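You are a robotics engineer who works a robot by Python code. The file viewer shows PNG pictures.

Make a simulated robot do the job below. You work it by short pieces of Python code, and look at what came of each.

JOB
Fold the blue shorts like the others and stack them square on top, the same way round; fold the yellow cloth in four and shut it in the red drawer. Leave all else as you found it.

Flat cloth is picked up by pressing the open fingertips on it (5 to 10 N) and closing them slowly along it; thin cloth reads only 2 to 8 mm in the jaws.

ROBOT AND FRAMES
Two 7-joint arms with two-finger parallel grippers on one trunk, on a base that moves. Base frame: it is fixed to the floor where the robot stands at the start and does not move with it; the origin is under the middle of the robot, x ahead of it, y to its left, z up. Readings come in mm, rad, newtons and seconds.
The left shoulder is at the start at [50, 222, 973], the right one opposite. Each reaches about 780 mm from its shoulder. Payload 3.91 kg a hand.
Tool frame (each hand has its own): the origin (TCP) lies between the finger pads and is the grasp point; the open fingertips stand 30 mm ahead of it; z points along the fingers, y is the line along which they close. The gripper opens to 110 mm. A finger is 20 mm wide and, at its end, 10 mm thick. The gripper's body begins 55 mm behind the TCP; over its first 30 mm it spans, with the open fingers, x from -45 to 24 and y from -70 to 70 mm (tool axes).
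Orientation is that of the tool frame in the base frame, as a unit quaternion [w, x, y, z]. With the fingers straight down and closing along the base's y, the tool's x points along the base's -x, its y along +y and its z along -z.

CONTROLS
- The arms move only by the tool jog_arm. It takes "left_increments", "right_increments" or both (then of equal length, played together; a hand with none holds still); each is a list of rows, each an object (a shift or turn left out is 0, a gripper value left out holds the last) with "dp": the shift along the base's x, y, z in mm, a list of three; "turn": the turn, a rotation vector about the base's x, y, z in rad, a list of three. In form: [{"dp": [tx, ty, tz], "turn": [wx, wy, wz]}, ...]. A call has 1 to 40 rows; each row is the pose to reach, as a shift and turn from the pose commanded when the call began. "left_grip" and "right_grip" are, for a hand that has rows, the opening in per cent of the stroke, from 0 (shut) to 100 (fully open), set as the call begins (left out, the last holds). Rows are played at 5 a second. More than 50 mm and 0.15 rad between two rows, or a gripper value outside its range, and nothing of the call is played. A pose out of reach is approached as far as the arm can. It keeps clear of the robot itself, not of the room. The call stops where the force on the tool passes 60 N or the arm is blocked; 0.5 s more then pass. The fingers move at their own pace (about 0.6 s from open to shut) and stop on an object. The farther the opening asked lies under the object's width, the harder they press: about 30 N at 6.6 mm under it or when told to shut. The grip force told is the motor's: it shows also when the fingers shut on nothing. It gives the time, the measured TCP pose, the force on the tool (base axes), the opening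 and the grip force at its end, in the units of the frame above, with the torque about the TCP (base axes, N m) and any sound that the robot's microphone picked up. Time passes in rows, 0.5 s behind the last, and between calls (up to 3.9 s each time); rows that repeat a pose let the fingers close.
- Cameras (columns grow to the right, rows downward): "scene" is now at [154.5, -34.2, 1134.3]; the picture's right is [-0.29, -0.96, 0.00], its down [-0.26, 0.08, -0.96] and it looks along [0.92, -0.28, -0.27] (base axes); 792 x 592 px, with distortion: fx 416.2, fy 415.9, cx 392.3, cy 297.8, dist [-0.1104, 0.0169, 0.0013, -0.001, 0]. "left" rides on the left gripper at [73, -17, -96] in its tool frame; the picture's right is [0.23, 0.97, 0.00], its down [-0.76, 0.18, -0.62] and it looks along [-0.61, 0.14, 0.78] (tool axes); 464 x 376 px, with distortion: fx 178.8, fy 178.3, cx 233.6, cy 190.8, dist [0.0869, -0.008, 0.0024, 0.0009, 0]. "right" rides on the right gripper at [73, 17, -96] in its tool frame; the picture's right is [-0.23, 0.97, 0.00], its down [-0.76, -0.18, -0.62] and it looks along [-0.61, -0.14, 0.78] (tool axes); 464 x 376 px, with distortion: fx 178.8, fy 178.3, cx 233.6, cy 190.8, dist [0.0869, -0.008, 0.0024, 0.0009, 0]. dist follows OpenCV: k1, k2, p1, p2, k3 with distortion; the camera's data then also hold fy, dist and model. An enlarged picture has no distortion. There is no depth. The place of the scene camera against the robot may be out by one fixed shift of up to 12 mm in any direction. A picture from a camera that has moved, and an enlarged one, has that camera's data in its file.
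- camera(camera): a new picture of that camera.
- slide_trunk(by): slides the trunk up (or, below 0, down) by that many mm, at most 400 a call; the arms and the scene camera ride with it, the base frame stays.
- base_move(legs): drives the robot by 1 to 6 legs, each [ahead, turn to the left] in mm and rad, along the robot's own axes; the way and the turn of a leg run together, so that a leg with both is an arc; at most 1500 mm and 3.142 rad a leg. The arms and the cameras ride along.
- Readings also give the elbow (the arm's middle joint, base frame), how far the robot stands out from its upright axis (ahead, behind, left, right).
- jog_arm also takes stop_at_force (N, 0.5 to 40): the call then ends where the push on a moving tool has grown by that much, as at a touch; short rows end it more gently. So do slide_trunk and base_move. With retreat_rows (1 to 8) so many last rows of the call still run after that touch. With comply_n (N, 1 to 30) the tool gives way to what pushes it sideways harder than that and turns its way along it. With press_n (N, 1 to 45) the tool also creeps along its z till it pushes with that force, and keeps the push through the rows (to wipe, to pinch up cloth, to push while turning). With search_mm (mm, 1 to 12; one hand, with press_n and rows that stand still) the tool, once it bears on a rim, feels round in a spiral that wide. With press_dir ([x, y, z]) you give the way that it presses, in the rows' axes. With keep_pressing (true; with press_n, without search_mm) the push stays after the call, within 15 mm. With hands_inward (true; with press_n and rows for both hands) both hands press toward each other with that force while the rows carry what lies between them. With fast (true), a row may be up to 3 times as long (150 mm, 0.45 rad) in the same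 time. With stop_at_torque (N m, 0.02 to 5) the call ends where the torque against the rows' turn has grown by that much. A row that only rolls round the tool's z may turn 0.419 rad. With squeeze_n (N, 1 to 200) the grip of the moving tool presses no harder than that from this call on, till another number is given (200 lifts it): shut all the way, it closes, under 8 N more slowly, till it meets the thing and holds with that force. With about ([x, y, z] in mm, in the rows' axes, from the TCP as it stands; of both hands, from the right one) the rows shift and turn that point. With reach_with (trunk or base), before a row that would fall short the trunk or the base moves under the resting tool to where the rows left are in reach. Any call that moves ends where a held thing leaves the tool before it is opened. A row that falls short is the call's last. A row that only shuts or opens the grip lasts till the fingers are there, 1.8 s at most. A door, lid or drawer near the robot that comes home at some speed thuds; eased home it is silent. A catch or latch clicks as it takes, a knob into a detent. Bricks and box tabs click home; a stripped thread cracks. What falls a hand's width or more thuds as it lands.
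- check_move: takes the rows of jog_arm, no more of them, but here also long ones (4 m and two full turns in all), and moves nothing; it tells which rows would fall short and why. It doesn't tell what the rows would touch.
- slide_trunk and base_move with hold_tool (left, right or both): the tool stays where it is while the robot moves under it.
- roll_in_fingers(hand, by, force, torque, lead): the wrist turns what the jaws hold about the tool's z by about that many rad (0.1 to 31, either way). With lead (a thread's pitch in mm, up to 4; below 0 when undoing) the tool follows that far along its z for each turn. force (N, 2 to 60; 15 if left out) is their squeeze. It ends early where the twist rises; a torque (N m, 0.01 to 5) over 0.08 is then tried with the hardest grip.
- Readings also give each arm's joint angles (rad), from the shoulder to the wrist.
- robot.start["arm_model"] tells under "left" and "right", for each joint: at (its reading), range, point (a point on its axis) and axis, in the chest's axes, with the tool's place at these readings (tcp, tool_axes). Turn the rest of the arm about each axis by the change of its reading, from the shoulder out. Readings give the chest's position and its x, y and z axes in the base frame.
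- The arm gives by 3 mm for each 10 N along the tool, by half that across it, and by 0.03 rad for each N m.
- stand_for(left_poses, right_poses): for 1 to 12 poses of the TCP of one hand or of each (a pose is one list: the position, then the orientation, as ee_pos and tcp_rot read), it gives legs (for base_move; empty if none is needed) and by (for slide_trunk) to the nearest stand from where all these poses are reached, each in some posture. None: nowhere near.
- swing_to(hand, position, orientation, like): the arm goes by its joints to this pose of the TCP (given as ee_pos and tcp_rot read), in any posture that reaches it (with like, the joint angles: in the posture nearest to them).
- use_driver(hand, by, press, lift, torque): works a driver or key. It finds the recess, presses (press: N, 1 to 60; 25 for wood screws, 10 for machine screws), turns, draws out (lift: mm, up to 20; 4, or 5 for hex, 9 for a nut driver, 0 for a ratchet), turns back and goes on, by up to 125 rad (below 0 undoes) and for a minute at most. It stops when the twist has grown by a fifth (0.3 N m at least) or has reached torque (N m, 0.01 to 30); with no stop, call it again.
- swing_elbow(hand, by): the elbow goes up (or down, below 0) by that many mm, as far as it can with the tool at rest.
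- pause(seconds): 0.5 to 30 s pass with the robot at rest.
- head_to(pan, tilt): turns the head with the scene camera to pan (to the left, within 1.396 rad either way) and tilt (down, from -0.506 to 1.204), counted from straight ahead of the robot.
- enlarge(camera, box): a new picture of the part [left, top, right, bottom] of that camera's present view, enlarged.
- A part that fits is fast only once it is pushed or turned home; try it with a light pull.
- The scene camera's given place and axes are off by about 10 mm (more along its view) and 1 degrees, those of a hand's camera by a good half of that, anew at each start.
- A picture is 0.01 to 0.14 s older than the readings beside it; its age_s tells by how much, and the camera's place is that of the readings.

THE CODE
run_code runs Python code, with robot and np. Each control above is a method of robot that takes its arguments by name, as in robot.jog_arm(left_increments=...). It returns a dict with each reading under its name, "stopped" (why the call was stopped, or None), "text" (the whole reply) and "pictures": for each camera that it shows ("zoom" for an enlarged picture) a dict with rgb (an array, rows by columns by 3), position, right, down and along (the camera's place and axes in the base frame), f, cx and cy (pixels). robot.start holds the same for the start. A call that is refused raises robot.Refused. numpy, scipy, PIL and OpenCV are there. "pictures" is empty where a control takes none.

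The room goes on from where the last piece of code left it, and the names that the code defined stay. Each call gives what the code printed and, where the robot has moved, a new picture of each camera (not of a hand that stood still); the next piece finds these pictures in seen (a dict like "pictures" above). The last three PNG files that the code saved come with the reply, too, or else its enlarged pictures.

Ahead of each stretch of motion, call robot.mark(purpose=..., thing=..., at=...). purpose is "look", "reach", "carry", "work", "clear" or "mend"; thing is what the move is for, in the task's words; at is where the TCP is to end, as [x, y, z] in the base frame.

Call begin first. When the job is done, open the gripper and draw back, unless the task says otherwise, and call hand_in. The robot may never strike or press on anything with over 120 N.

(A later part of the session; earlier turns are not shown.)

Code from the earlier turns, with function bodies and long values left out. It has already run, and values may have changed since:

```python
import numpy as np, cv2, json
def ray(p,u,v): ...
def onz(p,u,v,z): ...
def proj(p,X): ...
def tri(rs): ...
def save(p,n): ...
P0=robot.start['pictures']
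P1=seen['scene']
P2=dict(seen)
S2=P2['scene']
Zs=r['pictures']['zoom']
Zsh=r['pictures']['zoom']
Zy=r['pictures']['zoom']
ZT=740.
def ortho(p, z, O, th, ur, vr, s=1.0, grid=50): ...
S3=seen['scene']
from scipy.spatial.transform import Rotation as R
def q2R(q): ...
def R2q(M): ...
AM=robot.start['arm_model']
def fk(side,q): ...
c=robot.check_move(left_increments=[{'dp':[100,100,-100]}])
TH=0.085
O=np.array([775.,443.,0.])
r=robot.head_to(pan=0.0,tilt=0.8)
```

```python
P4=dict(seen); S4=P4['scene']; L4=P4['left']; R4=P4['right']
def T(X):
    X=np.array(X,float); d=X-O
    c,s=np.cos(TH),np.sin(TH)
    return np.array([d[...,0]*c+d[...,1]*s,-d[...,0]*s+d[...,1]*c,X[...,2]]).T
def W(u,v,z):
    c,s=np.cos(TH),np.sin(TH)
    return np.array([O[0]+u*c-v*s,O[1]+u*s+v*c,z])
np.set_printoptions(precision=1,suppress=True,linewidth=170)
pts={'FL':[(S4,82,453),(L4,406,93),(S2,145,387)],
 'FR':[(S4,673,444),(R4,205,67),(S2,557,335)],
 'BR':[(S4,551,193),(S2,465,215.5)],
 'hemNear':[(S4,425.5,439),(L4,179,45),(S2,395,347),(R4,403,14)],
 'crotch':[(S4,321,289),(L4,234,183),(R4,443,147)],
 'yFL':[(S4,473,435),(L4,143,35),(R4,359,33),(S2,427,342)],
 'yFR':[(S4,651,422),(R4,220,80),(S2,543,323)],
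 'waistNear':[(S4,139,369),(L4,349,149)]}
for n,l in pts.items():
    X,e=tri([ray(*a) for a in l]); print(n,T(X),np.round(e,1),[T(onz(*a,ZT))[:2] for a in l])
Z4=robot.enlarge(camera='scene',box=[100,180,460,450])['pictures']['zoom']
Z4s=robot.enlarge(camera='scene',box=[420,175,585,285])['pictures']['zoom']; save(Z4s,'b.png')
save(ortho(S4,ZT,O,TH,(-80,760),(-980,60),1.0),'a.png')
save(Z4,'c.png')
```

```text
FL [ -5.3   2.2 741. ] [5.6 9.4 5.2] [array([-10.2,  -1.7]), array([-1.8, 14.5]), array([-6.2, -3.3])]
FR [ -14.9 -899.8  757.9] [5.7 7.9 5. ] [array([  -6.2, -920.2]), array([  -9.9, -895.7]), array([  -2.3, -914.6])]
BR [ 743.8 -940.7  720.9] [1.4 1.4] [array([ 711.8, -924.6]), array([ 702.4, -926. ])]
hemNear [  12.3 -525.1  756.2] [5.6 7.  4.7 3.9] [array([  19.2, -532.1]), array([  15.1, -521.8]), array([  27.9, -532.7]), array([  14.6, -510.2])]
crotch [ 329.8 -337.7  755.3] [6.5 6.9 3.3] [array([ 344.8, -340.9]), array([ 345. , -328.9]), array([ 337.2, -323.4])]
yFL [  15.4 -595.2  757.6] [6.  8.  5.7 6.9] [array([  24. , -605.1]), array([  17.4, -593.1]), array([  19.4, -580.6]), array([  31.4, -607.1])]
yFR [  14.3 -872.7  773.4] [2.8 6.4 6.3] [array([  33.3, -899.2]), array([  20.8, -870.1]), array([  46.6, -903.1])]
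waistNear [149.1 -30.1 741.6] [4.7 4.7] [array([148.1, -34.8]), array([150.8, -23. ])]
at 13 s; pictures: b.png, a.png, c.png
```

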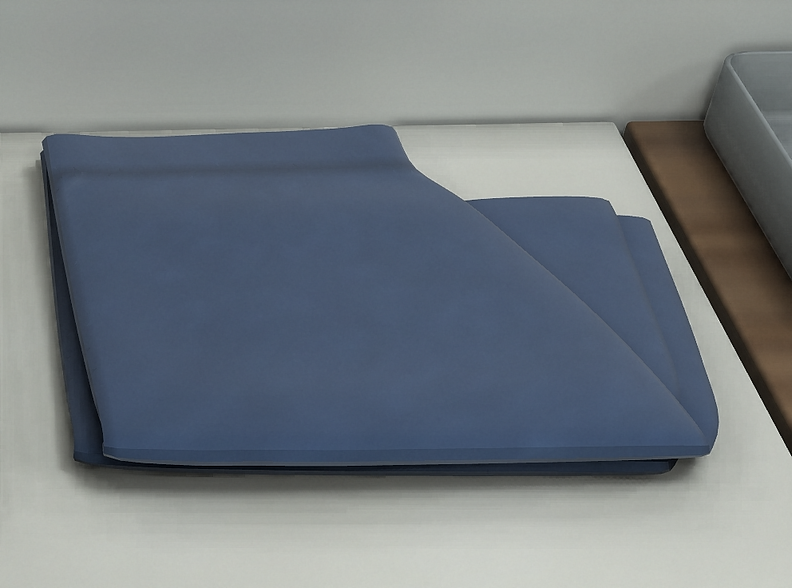

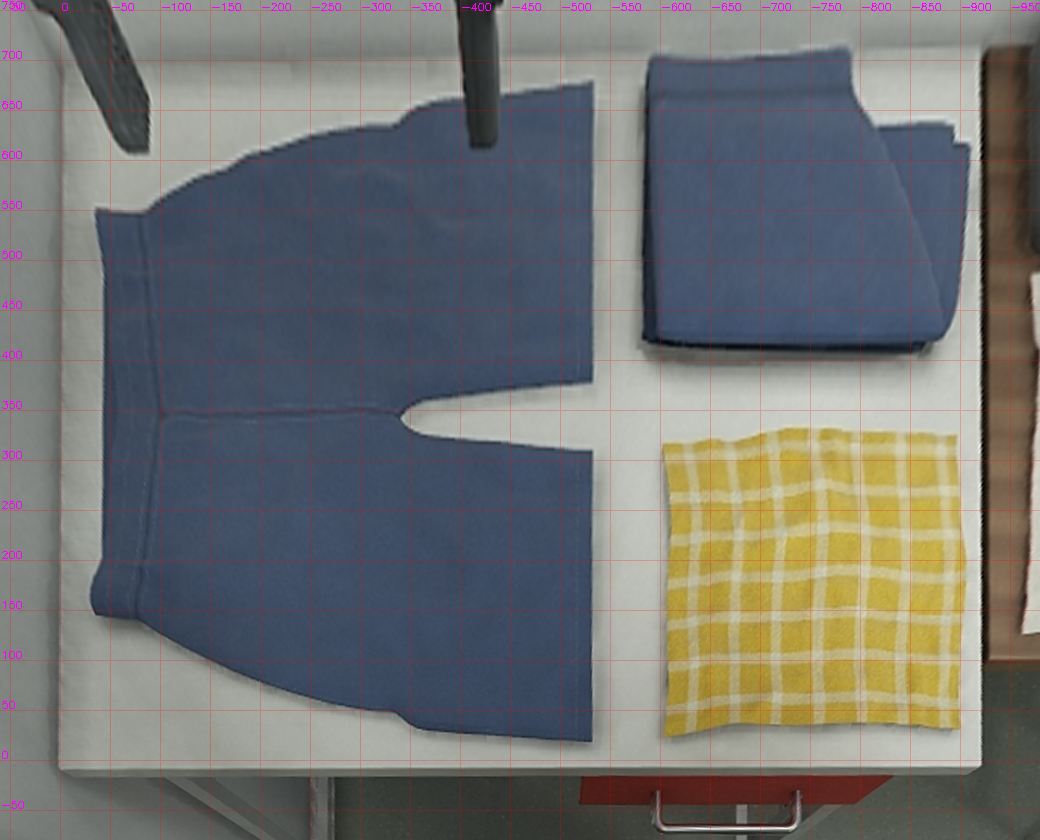

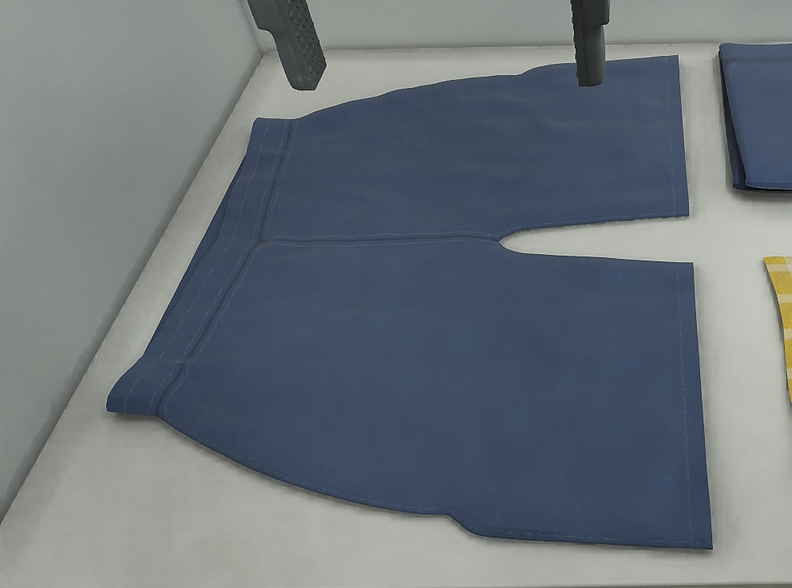

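```python
save(robot.enlarge(camera='scene',box=[120,215,330,385])['pictures']['zoom'],'a.png')
save(robot.enlarge(camera='scene',box=[300,240,440,340])['pictures']['zoom'],'b.png')
save(robot.enlarge(camera='scene',box=[280,370,440,460])['pictures']['zoom'],'c.png')
```

```text
at 13 s; pictures: a.png, b.png, c.png
```

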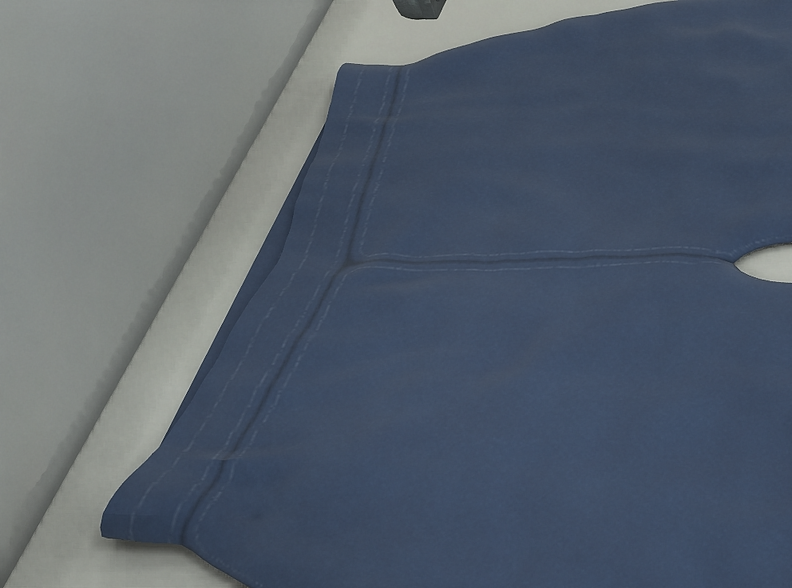

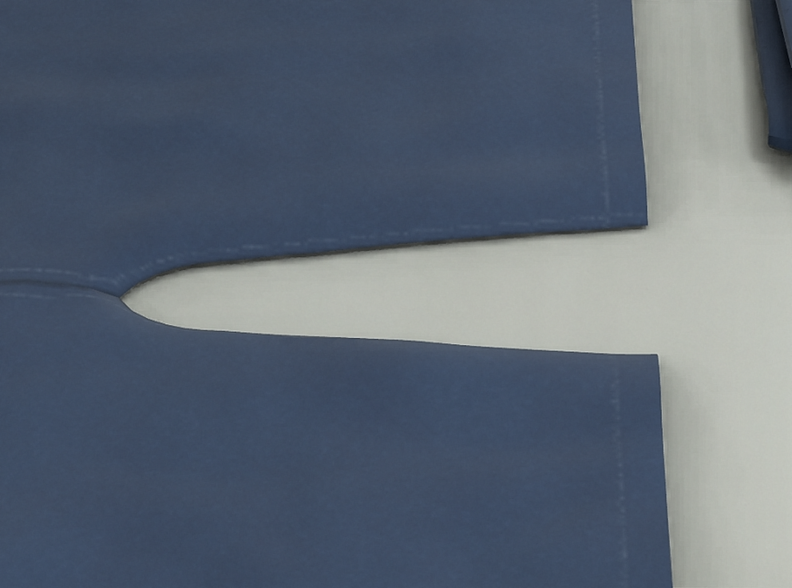

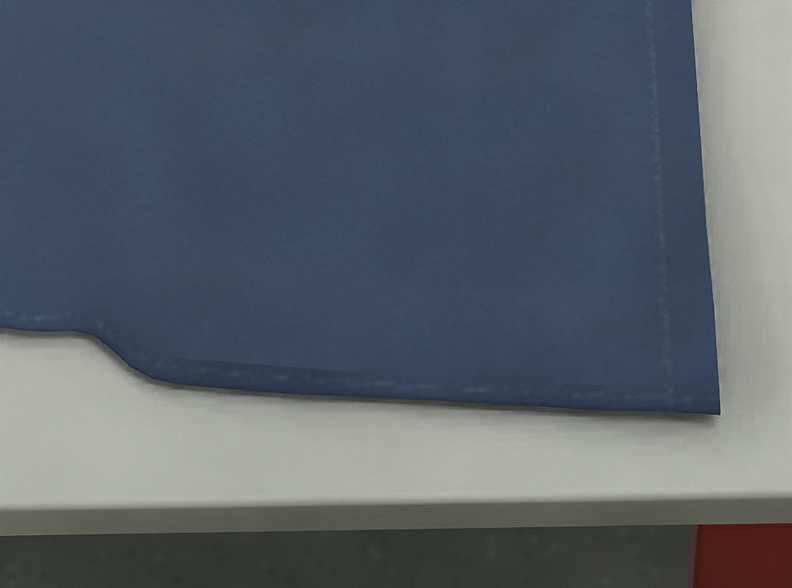

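```python
from scipy.optimize import least_squares
def Rz(a): return R.from_rotvec([0,0,a]).as_matrix()
def Ry(a): return R.from_rotvec([0,a,0]).as_matrix()
def Rx(a): return R.from_rotvec([a,0,0]).as_matrix()
RD=np.diag([-1.,1,-1])
def ori(yaw=0,fwd=0,left=0):
    # table frame: yaw about z, then fingers leaned to point ahead (fwd) / to the left (left)
    return Rz(TH)@Rx(left)@Ry(-fwd)@Rz(yaw)@RD
def chest_of(r): return np.array(r['chest position']),np.array(r['chest axes']).T
def chest_at(u,v,z,h=0): return W(u,v,z),Rz(TH+h)
def ik(side,ch,X,Rm,q0,elb=None,w=0.02):
    cp,cR=ch; Xc=cR.T@(np.array(X)-cp); Rc=cR.T@Rm
    rg=np.array(AM[side]['range']); lo=rg[:,0]+.03; hi=rg[:,1]-.03
    q0=np.clip(np.array(q0,float),lo+1e-3,hi-1e-3)
    def f(q):
        p,M,pts,_=fk(side,q)
        e=[p-Xc,300*R.from_matrix(M@Rc.T).as_rotvec(),(q-q0)*(1.0 if elb is None else 0.3)]
        if elb is not None: e.append(w*(pts[3]-np.array(elb)))
        return np.concatenate(e)
    s=least_squares(f,q0,bounds=(lo,hi)); q=s.x
    p,M,pts,_=fk(side,q)
    return q,np.linalg.norm(p-Xc),np.linalg.norm(R.from_matrix(M@Rc.T).as_rotvec()),T(pts@cR.T+cp)
st=r; ch=chest_of(st); print(T(ch[0]),T(st['left_ee_pos']),T(st['right_ee_pos']),T(st['left_elbow']))
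np.set_printoptions(precision=2,suppress=True,linewidth=170)
for cz in (1231,1150,1080):
  for uc in (-403,-250):
    c=chest_at(uc,-474,cz)
    for el in ([200,250,-250],[200,400,-100]):
        q,e,a,p=ik('left',c,W(165,-70,775),ori(np.pi/2),st['left_joint angles'],el)
        print(cz,uc,'L',q,round(e,1),round(a,2),p[3].round(0))
    q,e,a,p=ik('right',c,W(40,-505,775),ori(-np.pi/2),st['right_joint angles'])
    print(cz,uc,'R',q,round(e,1),round(a,2),p[3].round(0))
```

```text
[-399.8 -476.2 1231.6] [  58.  -393.1 1152.2] [  39.7 -841.7 1141.1] [ -78.4 -142.9 1297. ]
1231 -403 L [ 1.08  0.37 -1.36  0.14  1.48 -1.09  1.31] 17.5 0.03 [-100. -163. 1100.]
1231 -403 L [ 1.08  0.37 -1.37  0.14  1.49 -1.09  1.31] 17.5 0.03 [-100. -163. 1100.]
1231 -403 R [ 1.05  0.18 -1.71  1.16 -1.97  1.18 -0.47] 0.0 0.0 [ -97. -730. 1082.]
1231 -250 L [ 0.4   0.01  0.66  1.32 -0.23 -1.65  0.93] 0.0 0.0 [ -70. -238.  963.]
1231 -250 L [ 1.04  1.03 -1.72  1.32  1.42 -0.92  1.94] 0.0 0.0 [ -55.   -7. 1141.]
1231 -250 R [ 0.73  0.37 -1.57  1.75 -2.4   1.43 -0.13] 0.0 0.0 [  -9. -784. 1019.]
1150 -403 L [ 0.99  0.28  0.22  0.47 -0.04 -1.48  1.22] 0.2 0.0 [-104. -166. 1010.]
1150 -403 L [ 1.14  0.53 -1.2   0.46  1.28 -1.31  1.47] 0.1 0.0 [-108. -117. 1046.]
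1150 -403 R [ 1.21  0.27 -1.68  1.39 -1.89  1.31 -0.38] 0.0 0.0 [ -80. -755. 1044.]
1150 -250 L [ 0.43  0.04  0.59  1.54 -0.22 -1.91  0.94] 0.0 0.0 [ -62. -230.  886.]
1150 -250 L [ 0.76  1.14 -1.1   1.54  1.26 -1.28  1.94] 0.0 0.0 [ -97.   11. 1054.]
1150 -250 R [ 0.9   0.4  -1.56  1.97 -2.24  1.58 -0.01] 0.0 0.0 [  22. -793.  975.]
1080 -403 L [ 0.98  0.26  0.25  0.74 -0.07 -1.74  1.21] 0.1 0.0 [-104. -171.  937.]
1080 -403 L [ 1.14  0.64 -0.98  0.74  1.11 -1.53  1.57] 0.0 0.0 [-122.  -87.  987.]
1080 -403 R [ 1.38  0.3  -1.69  1.52 -1.75  1.38 -0.33] 0.0 0.0 [ -69. -766. 1022.]
1080 -250 L [ 0.33  0.67  0.01  1.67  0.69 -1.98  1.63] 0.1 0.0 [-106.  -67.  865.]
1080 -250 L [ 0.47  1.05 -0.48  1.67  1.12 -1.65  1.89] 0.0 0.0 [-114.    3.  950.]
1080 -250 R [ 1.13  0.4  -1.57  2.09 -2.01  1.62  0.11] 0.0 0.0 [  55. -793.  959.]
at 13 s; pictures: none, as the robot has not moved
```

```python
XL=W(140,-115,930); RL=ori(np.pi/2)
for el in ([200,200,-250],[200,300,-200]):
    q,e,a,p=ik('left',ch,XL,RL,st['left_joint angles'],el); print(q,e,p[3])
qL=q
q0=np.array(st['left_joint angles'])
for t in np.linspace(0,1,9):
    pp,M,pts,_=fk('left',q0+(qL-q0)*t); print(round(t,2),T(ch[1]@pp+ch[0]).round(0),T(ch[1]@pts[3]+ch[0]).round(0),T(ch[1]@pts[5]+ch[0]).round(0),M[:,2])
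```

```text
[ 0.83  0.08  0.42  1.11 -0.27 -1.9   1.14] 0.05410973449063588 [-116.01 -225.69 1045.19]
[ 0.77  0.32  0.02  1.11  0.23 -1.9   1.42] 0.023858067977823326 [-134.51 -162.05 1043.91]
0.0 [  58. -393. 1152.] [ -78. -143. 1297.] [  58. -393. 1342.] [ 0. -0. -1.]
0.12 [  92. -399. 1160.] [ -71. -147. 1266.] [  71. -385. 1348.] [ 0.11 -0.07 -0.99]
0.25 [ 126. -391. 1163.] [ -67. -151. 1234.] [  88. -366. 1348.] [ 0.2  -0.13 -0.97]
0.38 [ 158. -369. 1159.] [ -68. -154. 1201.] [ 107. -338. 1339.] [ 0.27 -0.16 -0.95]
0.5 [ 184. -332. 1141.] [ -73. -156. 1168.] [ 126. -301. 1319.] [ 0.31 -0.16 -0.94]
0.62 [ 201. -284. 1107.] [ -82. -158. 1135.] [ 143. -259. 1287.] [ 0.31 -0.13 -0.94]
0.75 [ 202. -228. 1059.] [ -95. -160. 1103.] [ 153. -212. 1242.] [ 0.26 -0.08 -0.96]
0.88 [ 182. -170.  998.] [-113. -161. 1073.] [ 153. -163. 1186.] [ 0.15 -0.03 -0.99]
1.0 [ 140. -115.  930.] [-135. -162. 1044.] [ 140. -115. 1120.] [ 0.  0. -1.]
at 13 s; pictures: none, as the robot has not moved
```

```python
ST=dict(st)
def upd(r):
    global ST
    for k,v in r.items():
        if k!='pictures': ST[k]=v
    return r
def pose(side): return np.array(ST[side+'_ee_pos'],float),q2R(ST[side+'_tcp_rot'])
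def show(r=None):
    if r is not None: upd(r)
    print('stopped:',ST.get('stopped'),'t',ST['time_s'])
    for s in ('left','right'):
        p,M=pose(s); Mt=Rz(-TH)@M
        print(s,'tcp',T(p).round(1),'z',Mt[:,2].round(2),'x',Mt[:,0].round(2),'F',(Rz(-TH)@np.array(ST[s+'_wrist_force'])).round(1),'w',ST[s+'_grip_width'],'gf',ST[s+'_grasp_force'],'elb',T(ST[s+'_elbow']).round(0),'q',np.round(ST[s+'_joint angles'],2))
    x,y,h=ST['robot x, y, heading']; print('robot',T([x,y,ST['chest position'][2]]).round(1),'h',round(h-TH,3),'out',ST['stands out'])
    if r is not None:
        known=set(robot.start.keys())
        ex=[l for l in r['text'].split('\n') if l.split(':')[0] not in known]
        if ex: print('  |',' | '.join(ex))
def slerp(A,B,t): return R.from_rotvec(R.from_matrix(B@A.T).as_rotvec()*t).as_matrix()@A
def plan(wl=None,wr=None,step=40,astep=0.13,ease=True):
    # wl, wr: lists of (pos,R) waypoints (base frame), same length; returns dense lists
    ws={s:[pose(s)]+[(np.array(p,float),M) for p,M in w] for s,w in (('left',wl),('right',wr)) if w}
    n=len(next(iter(ws.values())))-1
    steps=step if isinstance(step,(list,tuple)) else [step]*n
    out={s:[] for s in ws}
    for i in range(n):
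        k=1
        for s,w in ws.items():
            k=max(k,int(np.ceil(np.linalg.norm(w[i+1][0]-w[i][0])/steps[i]-1e-6)),int(np.ceil(np.linalg.norm(R.from_matrix(w[i+1][1]@w[i][1].T).as_rotvec())/astep-1e-6)))
        for j in range(1,k+1):
            for s,w in ws.items():
                t=j/k; out[s].append((w[i][0]+(w[i+1][0]-w[i][0])*t,slerp(w[i][1],w[i+1][1],t)))
    return out
def rows(d):
    kw={}
    for s,l in d.items():
        p0,M0=pose(s)
        kw[s+'_increments']=[{'dp':[float(x) for x in p-p0],'turn':[float(x) for x in R.from_matrix(M@M0.T).as_rotvec()]} for p,M in l]
    return kw
def go(wl=None,wr=None,step=40,astep=0.13,check=False,**kw):
    d=plan(wl,wr,step,astep); k=rows(d)
    if check:
        print(len(next(iter(d.values()))),'rows:',robot.check_move(**k)['text']); return
    r=robot.jog_arm(**k,**kw); show(r); return r
robot.mark(purpose='reach',thing='blue shorts, near waist corner',at=[float(x) for x in XL])
r=robot.swing_to(hand='left',position=[float(x) for x in XL],orientation=R2q(RL),like=[float(x) for x in qL]); show(r)
XR=W(15,-540,1080); RR=ori(-np.pi/2)
robot.mark(purpose='reach',thing='blue shorts, near hem corner',at=[float(x) for x in XR])
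r=go(wr=[(XR,RR)],right_grip=45)
```

```text
stopped: None t 15.9
left tcp [ 140.  -114.7  929.1] z [-0.  0. -1.] x [ 0. -1. -0.] F [-0.1 -1.4 -2.1] w 110.1 gf 0.0 elb [-135. -159. 1045.] q [ 0.77  0.33  0.    1.1   0.25 -1.9   1.43]
right tcp [  39.7 -841.8 1141.1] z [-0.  0. -1.] x [-1.    0.01  0.  ] F [-1.3 -0.2 -0.3] w 110.1 gf 0.0 elb [-217. -961. 1278.] q [ 1.91  1.13 -1.69  1.64 -1.41  1.74 -2.62]
robot [-399.4 -474.9 1232. ] h -0.012 out [610.0, 290.0, 410.0, 540.0]
stopped: None t 18.8
left tcp [ 140.3 -114.9  929.8] z [ 0.  0. -1.] x [-0. -1. -0.] F [ 0.6 -1.7 -1.8] w 110.1 gf 0.0 elb [-135. -159. 1045.] q [ 0.78  0.34 -0.    1.11  0.25 -1.9   1.43]
right tcp [  14.9 -539.6 1080. ] z [-0. -0. -1.] x [-0.  1. -0.] F [-2.7 -0.5  0.1] w 49.3 gf 0.1 elb [ -83. -809. 1299.] q [ 1.83  0.43 -1.76  1.76 -1.35  1.46 -0.28]
robot [-399.4 -474.9 1231.7] h -0.012 out [610.0, 290.0, 410.0, 390.0]
  | right joints allow a turn about the tool's z of: [3.665, -2.618]
at 19 s; pictures: scene, right, left
```

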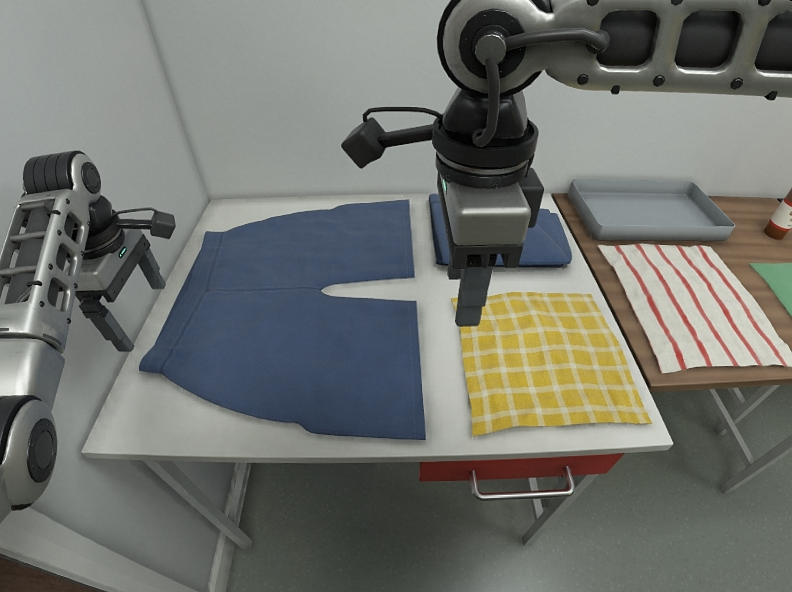

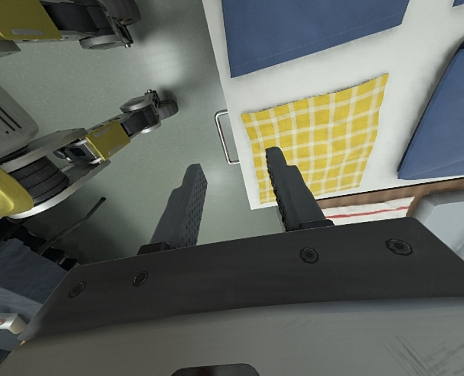

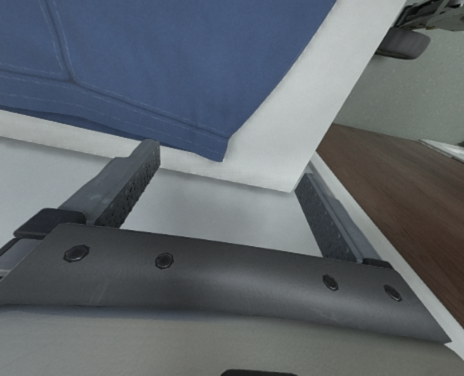

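```python
P5=dict(seen)
Zb=robot.enlarge(camera='right',box=[0,0,240,260])['pictures']['zoom']; save(cv2.resize(Zb['rgb'],None,fx=2,fy=2,interpolation=cv2.INTER_CUBIC),'a.png')
Zl=robot.enlarge(camera='left',box=[340,0,464,110])['pictures']['zoom']; save(cv2.resize(Zl['rgb'],None,fx=2,fy=2,interpolation=cv2.INTER_CUBIC),'b.png')
R5=P5['right']
print(T(R5['position']))
for n,uv in dict(footR=(176,108),ankleR=(140,115),footL=(138,15),ankL=(105,30),kneeR=(85,145),thigh=(30,190),body=(36,128)).items():
    print(n,[T(onz(R5,*uv,z)).round(0) for z in (0,100,300,500,700,900)])
save(ortho(R5,60,O,TH,(-800,100),(-1000,-100),1.0),'c.png')
```

```text
[  32.18 -466.82 1175.7 ]
footR [array([-378., -680.,    0.]), array([-343., -662.,  100.]), array([-273., -626.,  300.]), array([-203., -589.,  500.]), array([-134., -553.,  700.]), array([ -64., -517.,  900.])]
ankleR [array([-608., -672.,    0.]), array([-554., -654.,  100.]), array([-445., -620.,  300.]), array([-336., -585.,  500.]), array([-227., -550.,  700.]), array([-118., -515.,  900.])]
footL [array([-372., -294.,    0.]), array([-338., -309.,  100.]), array([-269., -338.,  300.]), array([-200., -368.,  500.]), array([-131., -397.,  700.]), array([ -63., -426.,  900.])]
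ankL [array([-549., -308.,    0.]), array([-500., -322.,  100.]), array([-401., -349.,  300.]), array([-302., -376.,  500.]), array([-203., -403.,  700.]), array([-104., -430.,  900.])]
kneeR [array([-1065.,  -774.,     0.]), array([-972., -748.,  100.]), array([-785., -695.,  300.]), array([-599., -643.,  500.]), array([-412., -591.,  700.]), array([-225., -539.,  900.])]
thigh [array([-1722., -1015.,     0.]), array([-1573.,  -969.,   100.]), array([-1275.,  -875.,   300.]), array([-976., -782.,  500.]), array([-678., -689.,  700.]), array([-379., -595.,  900.])]
body [array([-1258.,  -621.,     0.]), array([-1149.,  -608.,   100.]), array([-929., -582.,  300.]), array([-709., -555.,  500.]), array([-490., -529.,  700.]), array([-270., -503.,  900.])]
at 19 s; pictures: a.png, b.png, c.png
```

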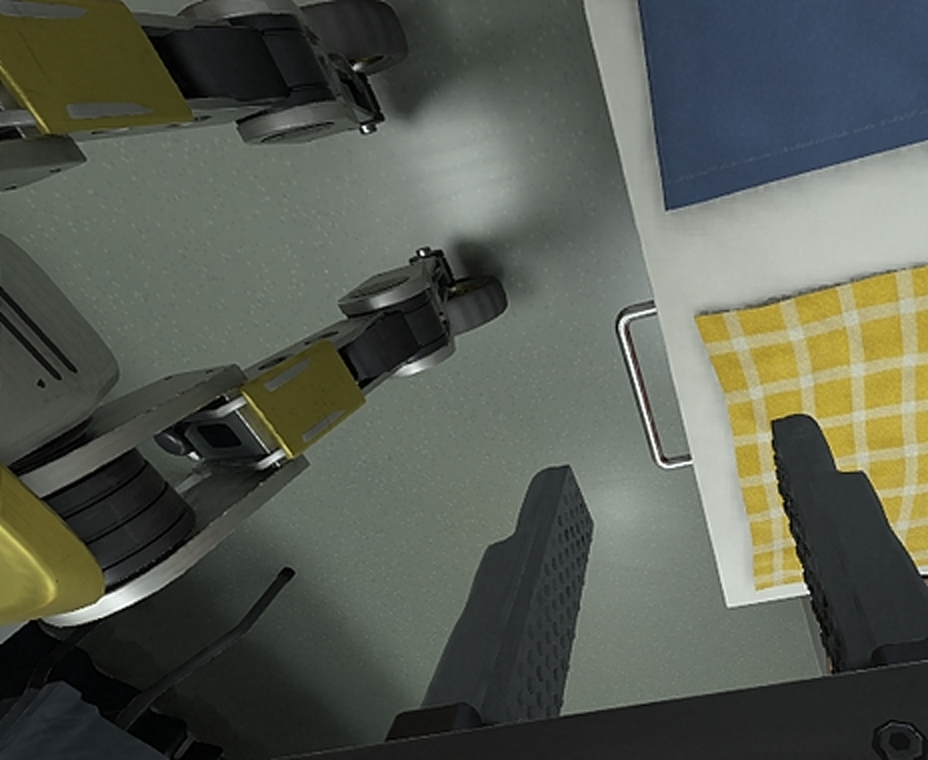

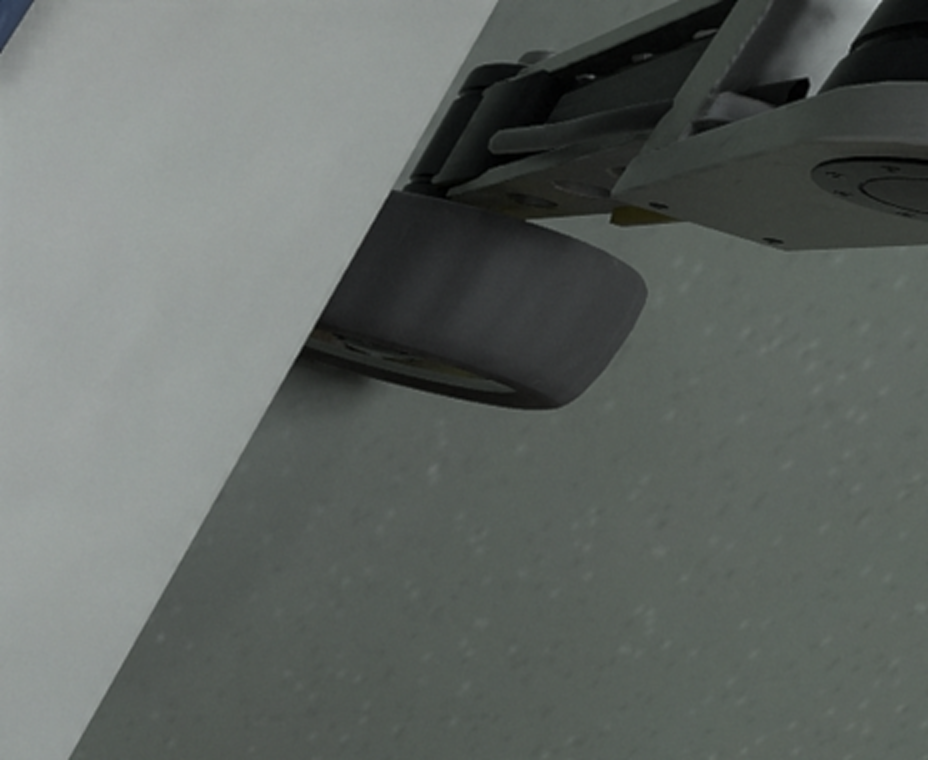

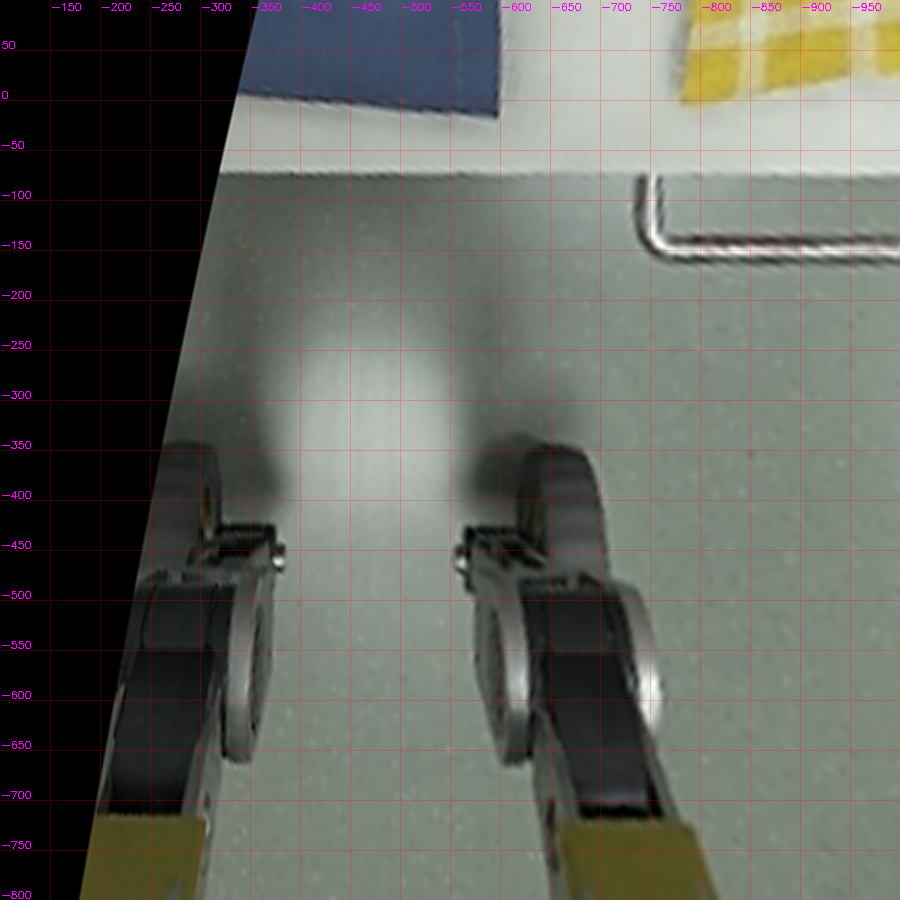

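```python
def tips(side,stt=None):
    stt=stt or ST
    p=np.array(stt[side+'_ee_pos']);M=q2R(stt[side+'_tcp_rot']);w=stt[side+'_grip_width']/2
    out=[]
    for sg in (1,-1):
        out.append([p+M@np.array([x,sg*(w+dy),30]) for x,dy in ((-10,0),(10,0),(10,10),(-10,10))])
    return np.array(out)
def draw_tips(p,sides,scale=1,im=None):
    im=np.ascontiguousarray(cv2.resize(p['rgb'],None,fx=scale,fy=scale,interpolation=cv2.INTER_CUBIC)) if im is None else im
    for s in sides:
        for f in tips(s):
            uv=(proj(p,f)+0.5)*scale-0.5
            cv2.polylines(im,[np.round(uv*16).astype(np.int32)],True,(255,0,0),1,cv2.LINE_AA,4)
    return im
ZL5=robot.enlarge(camera='left',box=[110,110,350,230])['pictures']['zoom']
ZR5=robot.enlarge(camera='right',box=[160,120,320,220])['pictures']['zoom']
ZS5a=robot.enlarge(camera='scene',box=[70,240,200,370])['pictures']['zoom']
ZS5b=robot.enlarge(camera='scene',box=[420,240,540,340])['pictures']['zoom']
save(draw_tips(ZL5,['left'],2),'a.png'); save(draw_tips(ZR5,['right'],2),'b.png')
a=draw_tips(ZS5a,['left']);b=draw_tips(ZS5b,['right']);print(a.shape,b.shape,ZL5['rgb'].shape,ZR5['rgb'].shape)
h=min(a.shape[0],b.shape[0]); save(np.hstack([a[:h],b[:h]]),'c.png')
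ST5=dict(ST)
```

```text
(588, 792, 3) (588, 792, 3) (380, 464, 3) (380, 464, 3)
at 19 s; pictures: a.png, b.png, c.png
```

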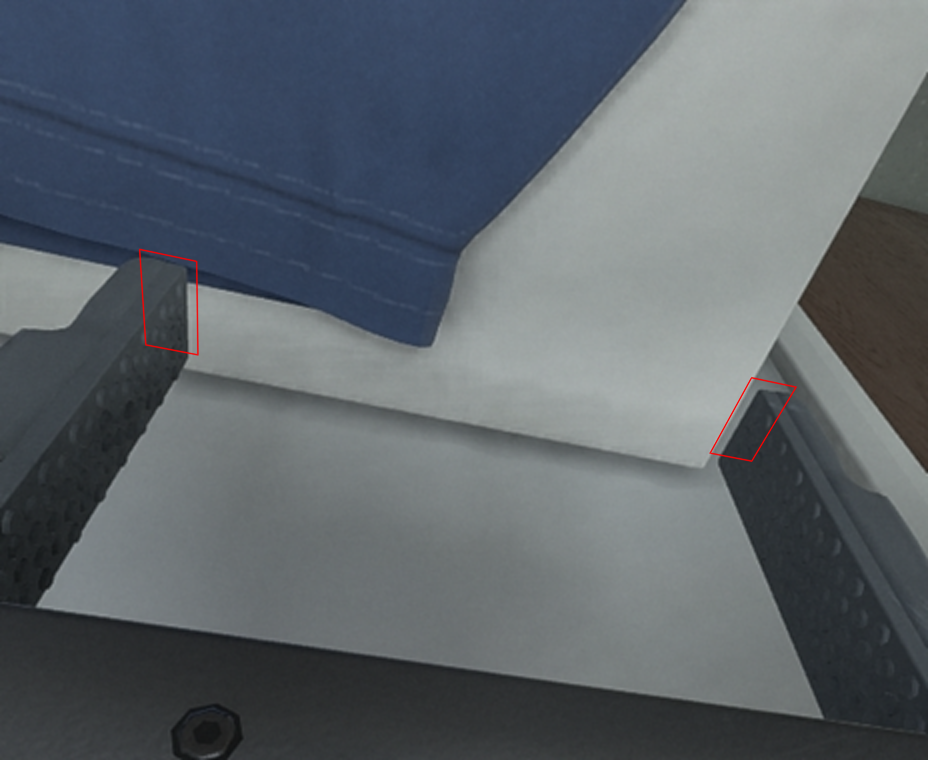

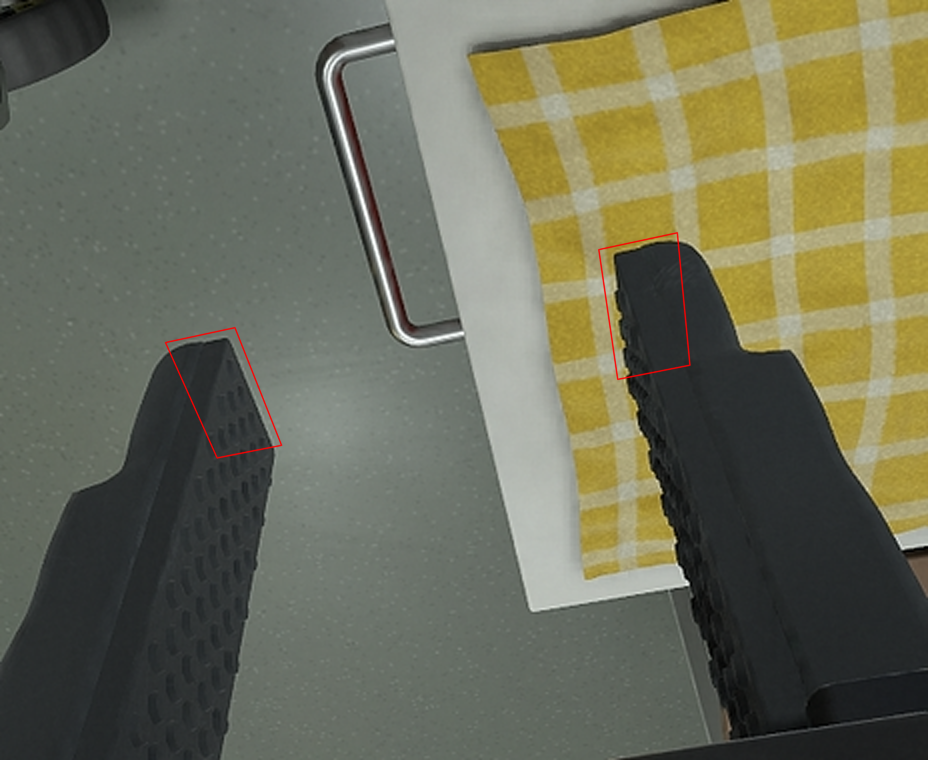

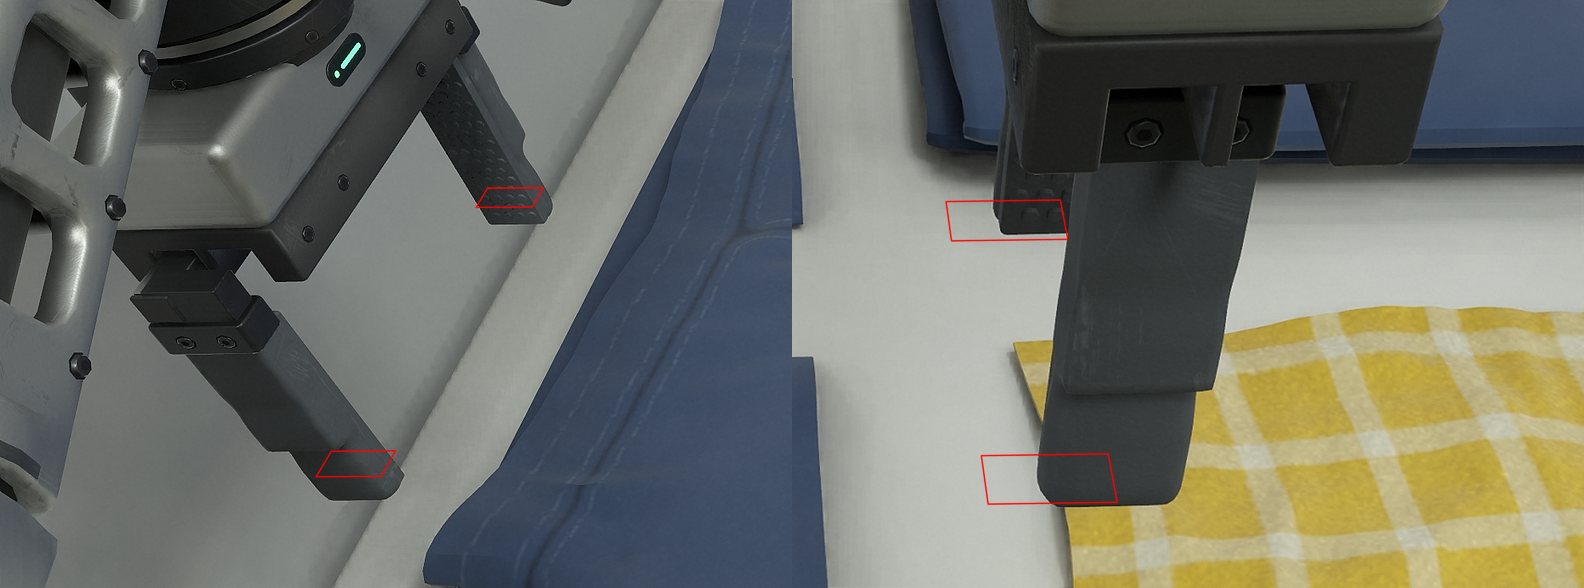

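```python
CAL={'scene':np.zeros(6),'left':np.zeros(6),'right':np.zeros(6)}
def cal(p,c,par=None):
    par=CAL[c] if par is None else par
    A=np.stack([p['right'],p['down'],p['along']],1)
    U_,_,Vt=np.linalg.svd(A);A=U_@Vt
    A2=A@R.from_rotvec(par[3:]).as_matrix()
    q=dict(p);q['position']=np.array(p['position'])+A@par[:3];q['right'],q['down'],q['along']=A2[:,0],A2[:,1],A2[:,2]
    return q
S0=P0['scene'];R5=P5['right'];L5=P5['left']
s_,l_,r_='scene','left','right'
OBS={'FL':[(s_,S4,82,453),(l_,L4,406,93),(s_,S2,145,387),(s_,S3,163,85),(s_,P1,398,229),(l_,ZL5,352,233.3)],
 'FR':[(s_,S4,673,444),(r_,R4,205,67),(s_,S2,557,335),(s_,S3,617,55),(s_,S0,496,379),(r_,ZR5,265.3,305.3),(s_,Zy,696,331)],
 'BR':[(s_,S4,551,193),(s_,S2,465,215.5),(s_,Z4s,615,123),(s_,Zs,595,178)],
 'hemNear':[(s_,Z4,713,548),(l_,L4,179,45),(s_,Zsh,726,424),(r_,R4,403,14),(r_,Zb,333,104.5)],
 'crotch':[(s_,Z4,499,240),(l_,L4,234,183),(r_,R4,443,147)],
 'yFL':[(s_,S4,473,435),(l_,L4,143,35),(r_,R4,359,33),(s_,Zy,182,356),(r_,ZR5,234,26)],
 'yFR':[(s_,S4,651,422),(r_,R4,220,80),(s_,Zy,634,291),(r_,ZR5,292.3,289.3)],
 'yBL':[(s_,ZS5b,223,342),(r_,R5,388,73),(s_,Zy,84,107)],
 'wseam':[(l_,ZL5,230.3,124.8),(s_,Z4,157,414)],
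 'wcen':[(l_,L5,74,81),(s_,Z4,261,242),(s_,ZS5a,735,231)],
 'hemIn':[(s_,Z4,693,263),(l_,L4,177,163),(s_,ZS5b,21,357),(r_,R5,402,24)]}
tl=tips('left',ST5);tr=tips('right',ST5)
def tp(side,x,y,z,stt=ST5): return np.array(stt[side+'_ee_pos'])+q2R(stt[side+'_tcp_rot'])@np.array([x,y,z])
wl=ST5['left_grip_width']/2;wr=ST5['right_grip_width']/2
FIX=[(s_,ZS5a,tp('left',0,-wl,30),518,223),(s_,ZS5a,tp('left',0,wl+7,30),360,499),(s_,ZS5b,tp('right',0,-wr-7,30),1111-792,506),
     (l_,ZL5,tp('left',0,-wl-1,29),94,156),(l_,ZL5,tp('left',0,wl+1,29),369,213),(r_,ZR5,tp('right',0,wr+1,29),312.5,157),(r_,ZR5,tp('right',0,-wr-1,29),125,197)]
print([ (proj(p,X)[0].round(0),u,v) for c,p,X,u,v in FIX])
```

```text
[(array([504., 207.]), 518, 223), (array([353., 468.]), 360, 499), (array([258., 488.]), 319, 506), (array([ 95., 155.]), 94, 156), (array([367., 210.]), 369, 213), (array([308., 159.]), 312.5, 157), (array([125., 197.]), 125, 197)]
at 19 s; pictures: none, as the robot has not moved
```

```python
def bundle(OBS,FIX,zfix=None,flat=()):
    names=list(OBS); X0=np.array([tri([ray(cal(p,c),u,v) for c,p,u,v in OBS[n]])[0] for n in names])
    cams=['scene','left','right']
    def f(x):
        par={c:x[6*i:6*i+6]*np.array([1,1,1,.001,.001,.001]) for i,c in enumerate(cams)};X=x[18:].reshape(-1,3);e=[]
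        for n,Xi in zip(names,X):
            for c,p,u,v in OBS[n]:
                sig=max(0.7/p['f'],0.0012)*p['f']
                e+=list((proj(cal(p,c,par[c]),Xi)[0]-[u,v])/sig)
        for c,p,Xi,u,v in FIX:
            d=np.linalg.norm(Xi-p['position']);e+=list((proj(cal(p,c,par[c]),Xi)[0]-[u,v])/(1.2/d*p['f']))
        for i,c in enumerate(cams):
            k=1 if c=='scene' else .55
            e+=list(x[6*i:6*i+3]/(8*k))+list(x[6*i+3:6*i+6]/(12*k))
        zs=[X[names.index(n)][2] for n in flat]
        if zs: e+=[(z-(np.mean(zs) if zfix is None else zfix))/1.0 for z in zs]
        return np.array(e)
    x0=np.concatenate([CAL[c]*np.array([1,1,1,1000,1000,1000]) for c in cams]+[X0.ravel()])
    s=least_squares(f,x0,loss='soft_l1')
    for i,c in enumerate(cams): CAL[c]=s.x[6*i:6*i+6]*np.array([1,1,1,.001,.001,.001]); print(c,s.x[6*i:6*i+6])
    print('rms',np.sqrt(np.mean(s.fun**2)),np.abs(s.fun).max())
    P={n:X for n,X in zip(names,s.x[18:].reshape(-1,3))}
    for n in P: print(n,T(P[n]).round(1))
    return P
PT=bundle(OBS,FIX,flat=('FL','FR','BR'))
```

```text
scene [-4.33  0.44  9.82  4.59 -8.09 11.85]
left [-0.33 -1.4   1.9  -3.46  1.06 -6.21]
right [-1.38 -0.12  3.22 -2.03  6.09  5.29]
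rms 0.7429139277189645 2.92682027764751
FL [ -1.9   4.  748.7]
FR [  -7.3 -893.1  748.3]
BR [ 690.5 -899.5  748.4]
hemNear [  16.5 -519.   756.4]
crotch [ 332.8 -334.7  756.3]
yFL [  20.5 -587.8  757. ]
yFR [  25.6 -867.8  757.2]
yBL [ 300.1 -587.4  758.1]
wseam [139.4 -80.  757.4]
wcen [ 335.9 -102.9  758.6]
hemIn [ 302.9 -521.4  750.4]
at 19 s; pictures: none, as the robot has not moved
```

```python
O=W(-2,4,0); TH=0.078; ZT=749.
for n in PT: print(n,T(PT[n]).round(1))
def top(p,c,z,ur,vr,s=1.0,grid=50): return ortho(cal(p,c),z,O,TH,ur,vr,s,grid)
save(top(S4,'scene',755,(-80,740),(-940,40),1.0),'a.png')
save(top(L5,'left',756,(60,400),(-260,30),2.5,20),'b.png')
save(top(Z4s,'scene',775,(350,720),(-920,-530),2.2),'c.png')
show()
```

```text
FL [  0.1   0.  748.7]
FR [   1.  -897.2  748.3]
BR [ 698.8 -898.6  748.4]
hemNear [  22.2 -522.8  756.4]
crotch [ 337.2 -336.3  756.3]
yFL [  26.7 -591.6  757. ]
yFR [  33.7 -871.6  757.2]
yBL [ 306.3 -589.3  758.1]
wseam [141.9 -83.  757.4]
wcen [ 338.7 -104.6  758.6]
hemIn [ 308.6 -523.3  750.4]
stopped: None t 18.8
left tcp [ 143.2 -117.9  929.8] z [ 0.  0. -1.] x [ 0. -1. -0.] F [ 0.6 -1.6 -1.8] w 110.1 gf 0.0 elb [-132. -164. 1045.] q [ 0.78  0.34 -0.    1.11  0.25 -1.9   1.43]
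right tcp [  20.7 -543.5 1080. ] z [-0. -0. -1.] x [-0.01  1.   -0.  ] F [-2.6 -0.5  0.1] w 49.3 gf 0.1 elb [ -75. -813. 1299.] q [ 1.83  0.43 -1.76  1.76 -1.35  1.46 -0.28]
robot [-394.  -481.7 1231.7] h -0.005 out [610.0, 290.0, 410.0, 390.0]
at 19 s; pictures: a.png, b.png, c.png
```

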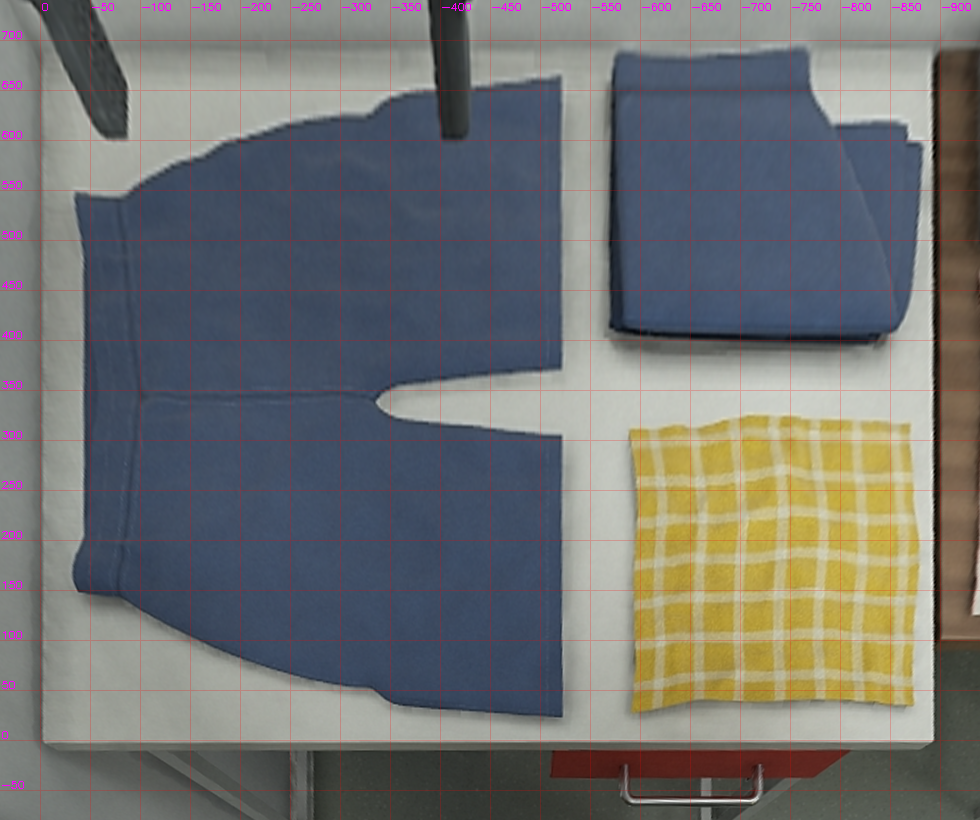

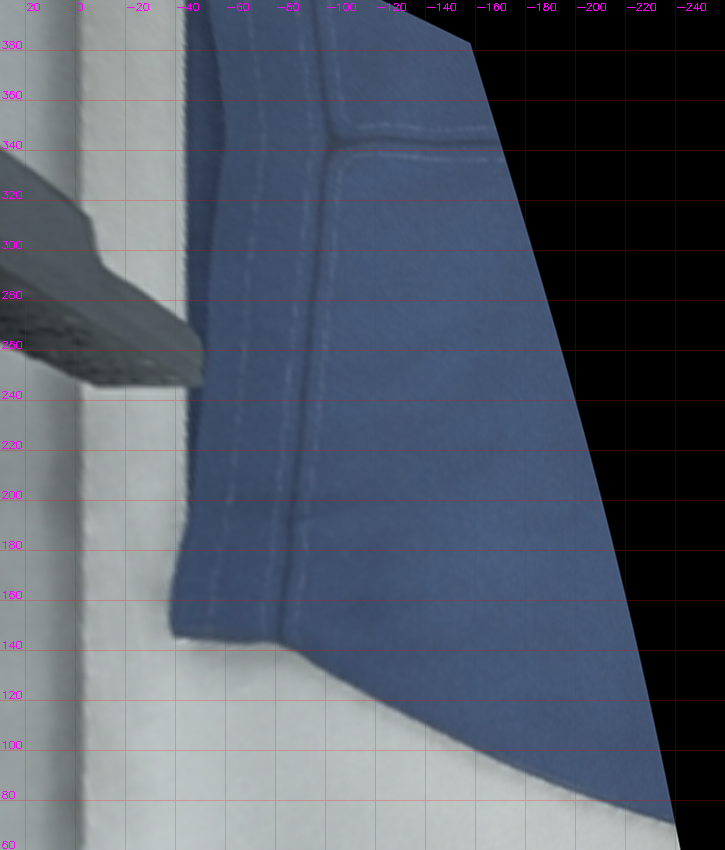

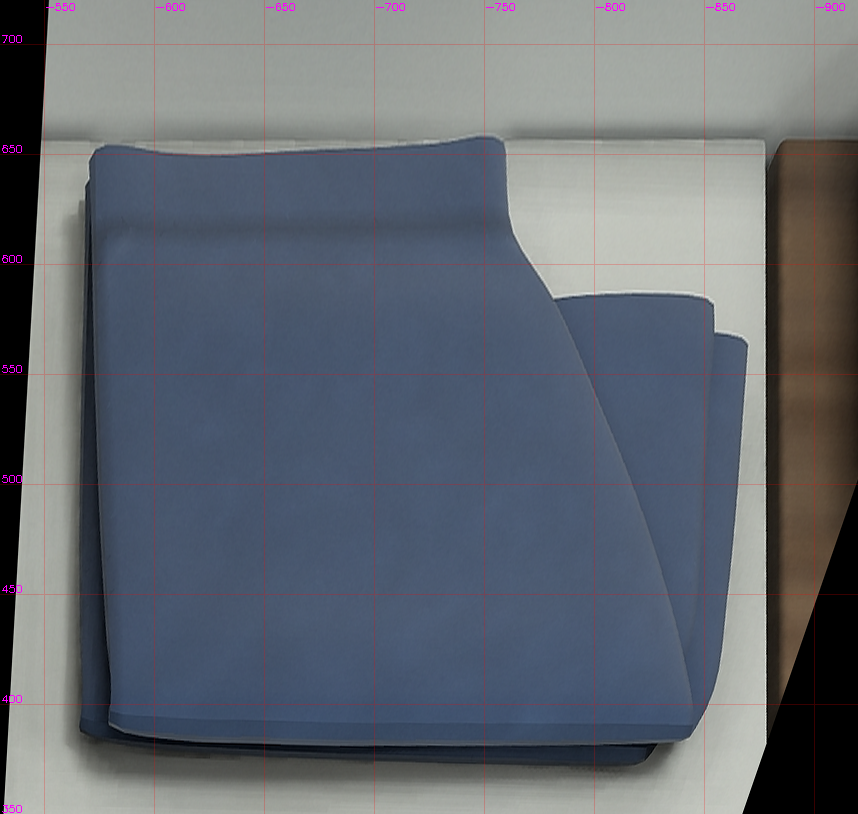

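```python
SK={'nearL':[(163,422),(103,448)],'waistL':[(72,212),(47,136)],'waistR':[(390,183),(393,126)],'hemTop':[(597,224),(608,199)],'hemLow':[(631,236),(650,218)],'nearR':[(697,383),(710,448)],'lowNearL':[(135,440),(74,456)],'bandR':[(413,212),(415,170)]}
for n,(a,b) in SK.items():
    X,e=tri([ray(cal(Zs,'scene'),*a),ray(cal(Z4s,'scene'),*b)]); print(n,T(X).round(1),np.round(e,1))
ZR5s=robot.enlarge(camera='right',box=[360,20,464,200])['pictures']['zoom']; save(cv2.resize(ZR5s['rgb'],None,fx=2,fy=2,interpolation=cv2.INTER_CUBIC),'a.png')
save(robot.enlarge(camera='scene',box=[500,190,590,280])['pictures']['zoom'],'b.png')
```

```text
nearL [ 388.4 -579.   781. ] [0.6 0.6]
waistL [ 648.7 -573.5  777. ] [0.2 0.2]
waistR [ 656.9 -759.6  774.4] [0.1 0.1]
hemTop [ 603.8 -865.2  761.8] [1.6 1.6]
hemLow [ 585.5 -880.4  761.6] [0.3 0.3]
nearR [ 394.3 -848.4  770.2] [0.3 0.3]
lowNearL [ 401.7 -567.9  765.3] [0.1 0.1]
bandR [ 611.3 -761.4  776. ] [0.4 0.4]
at 19 s; pictures: a.png, b.png
```

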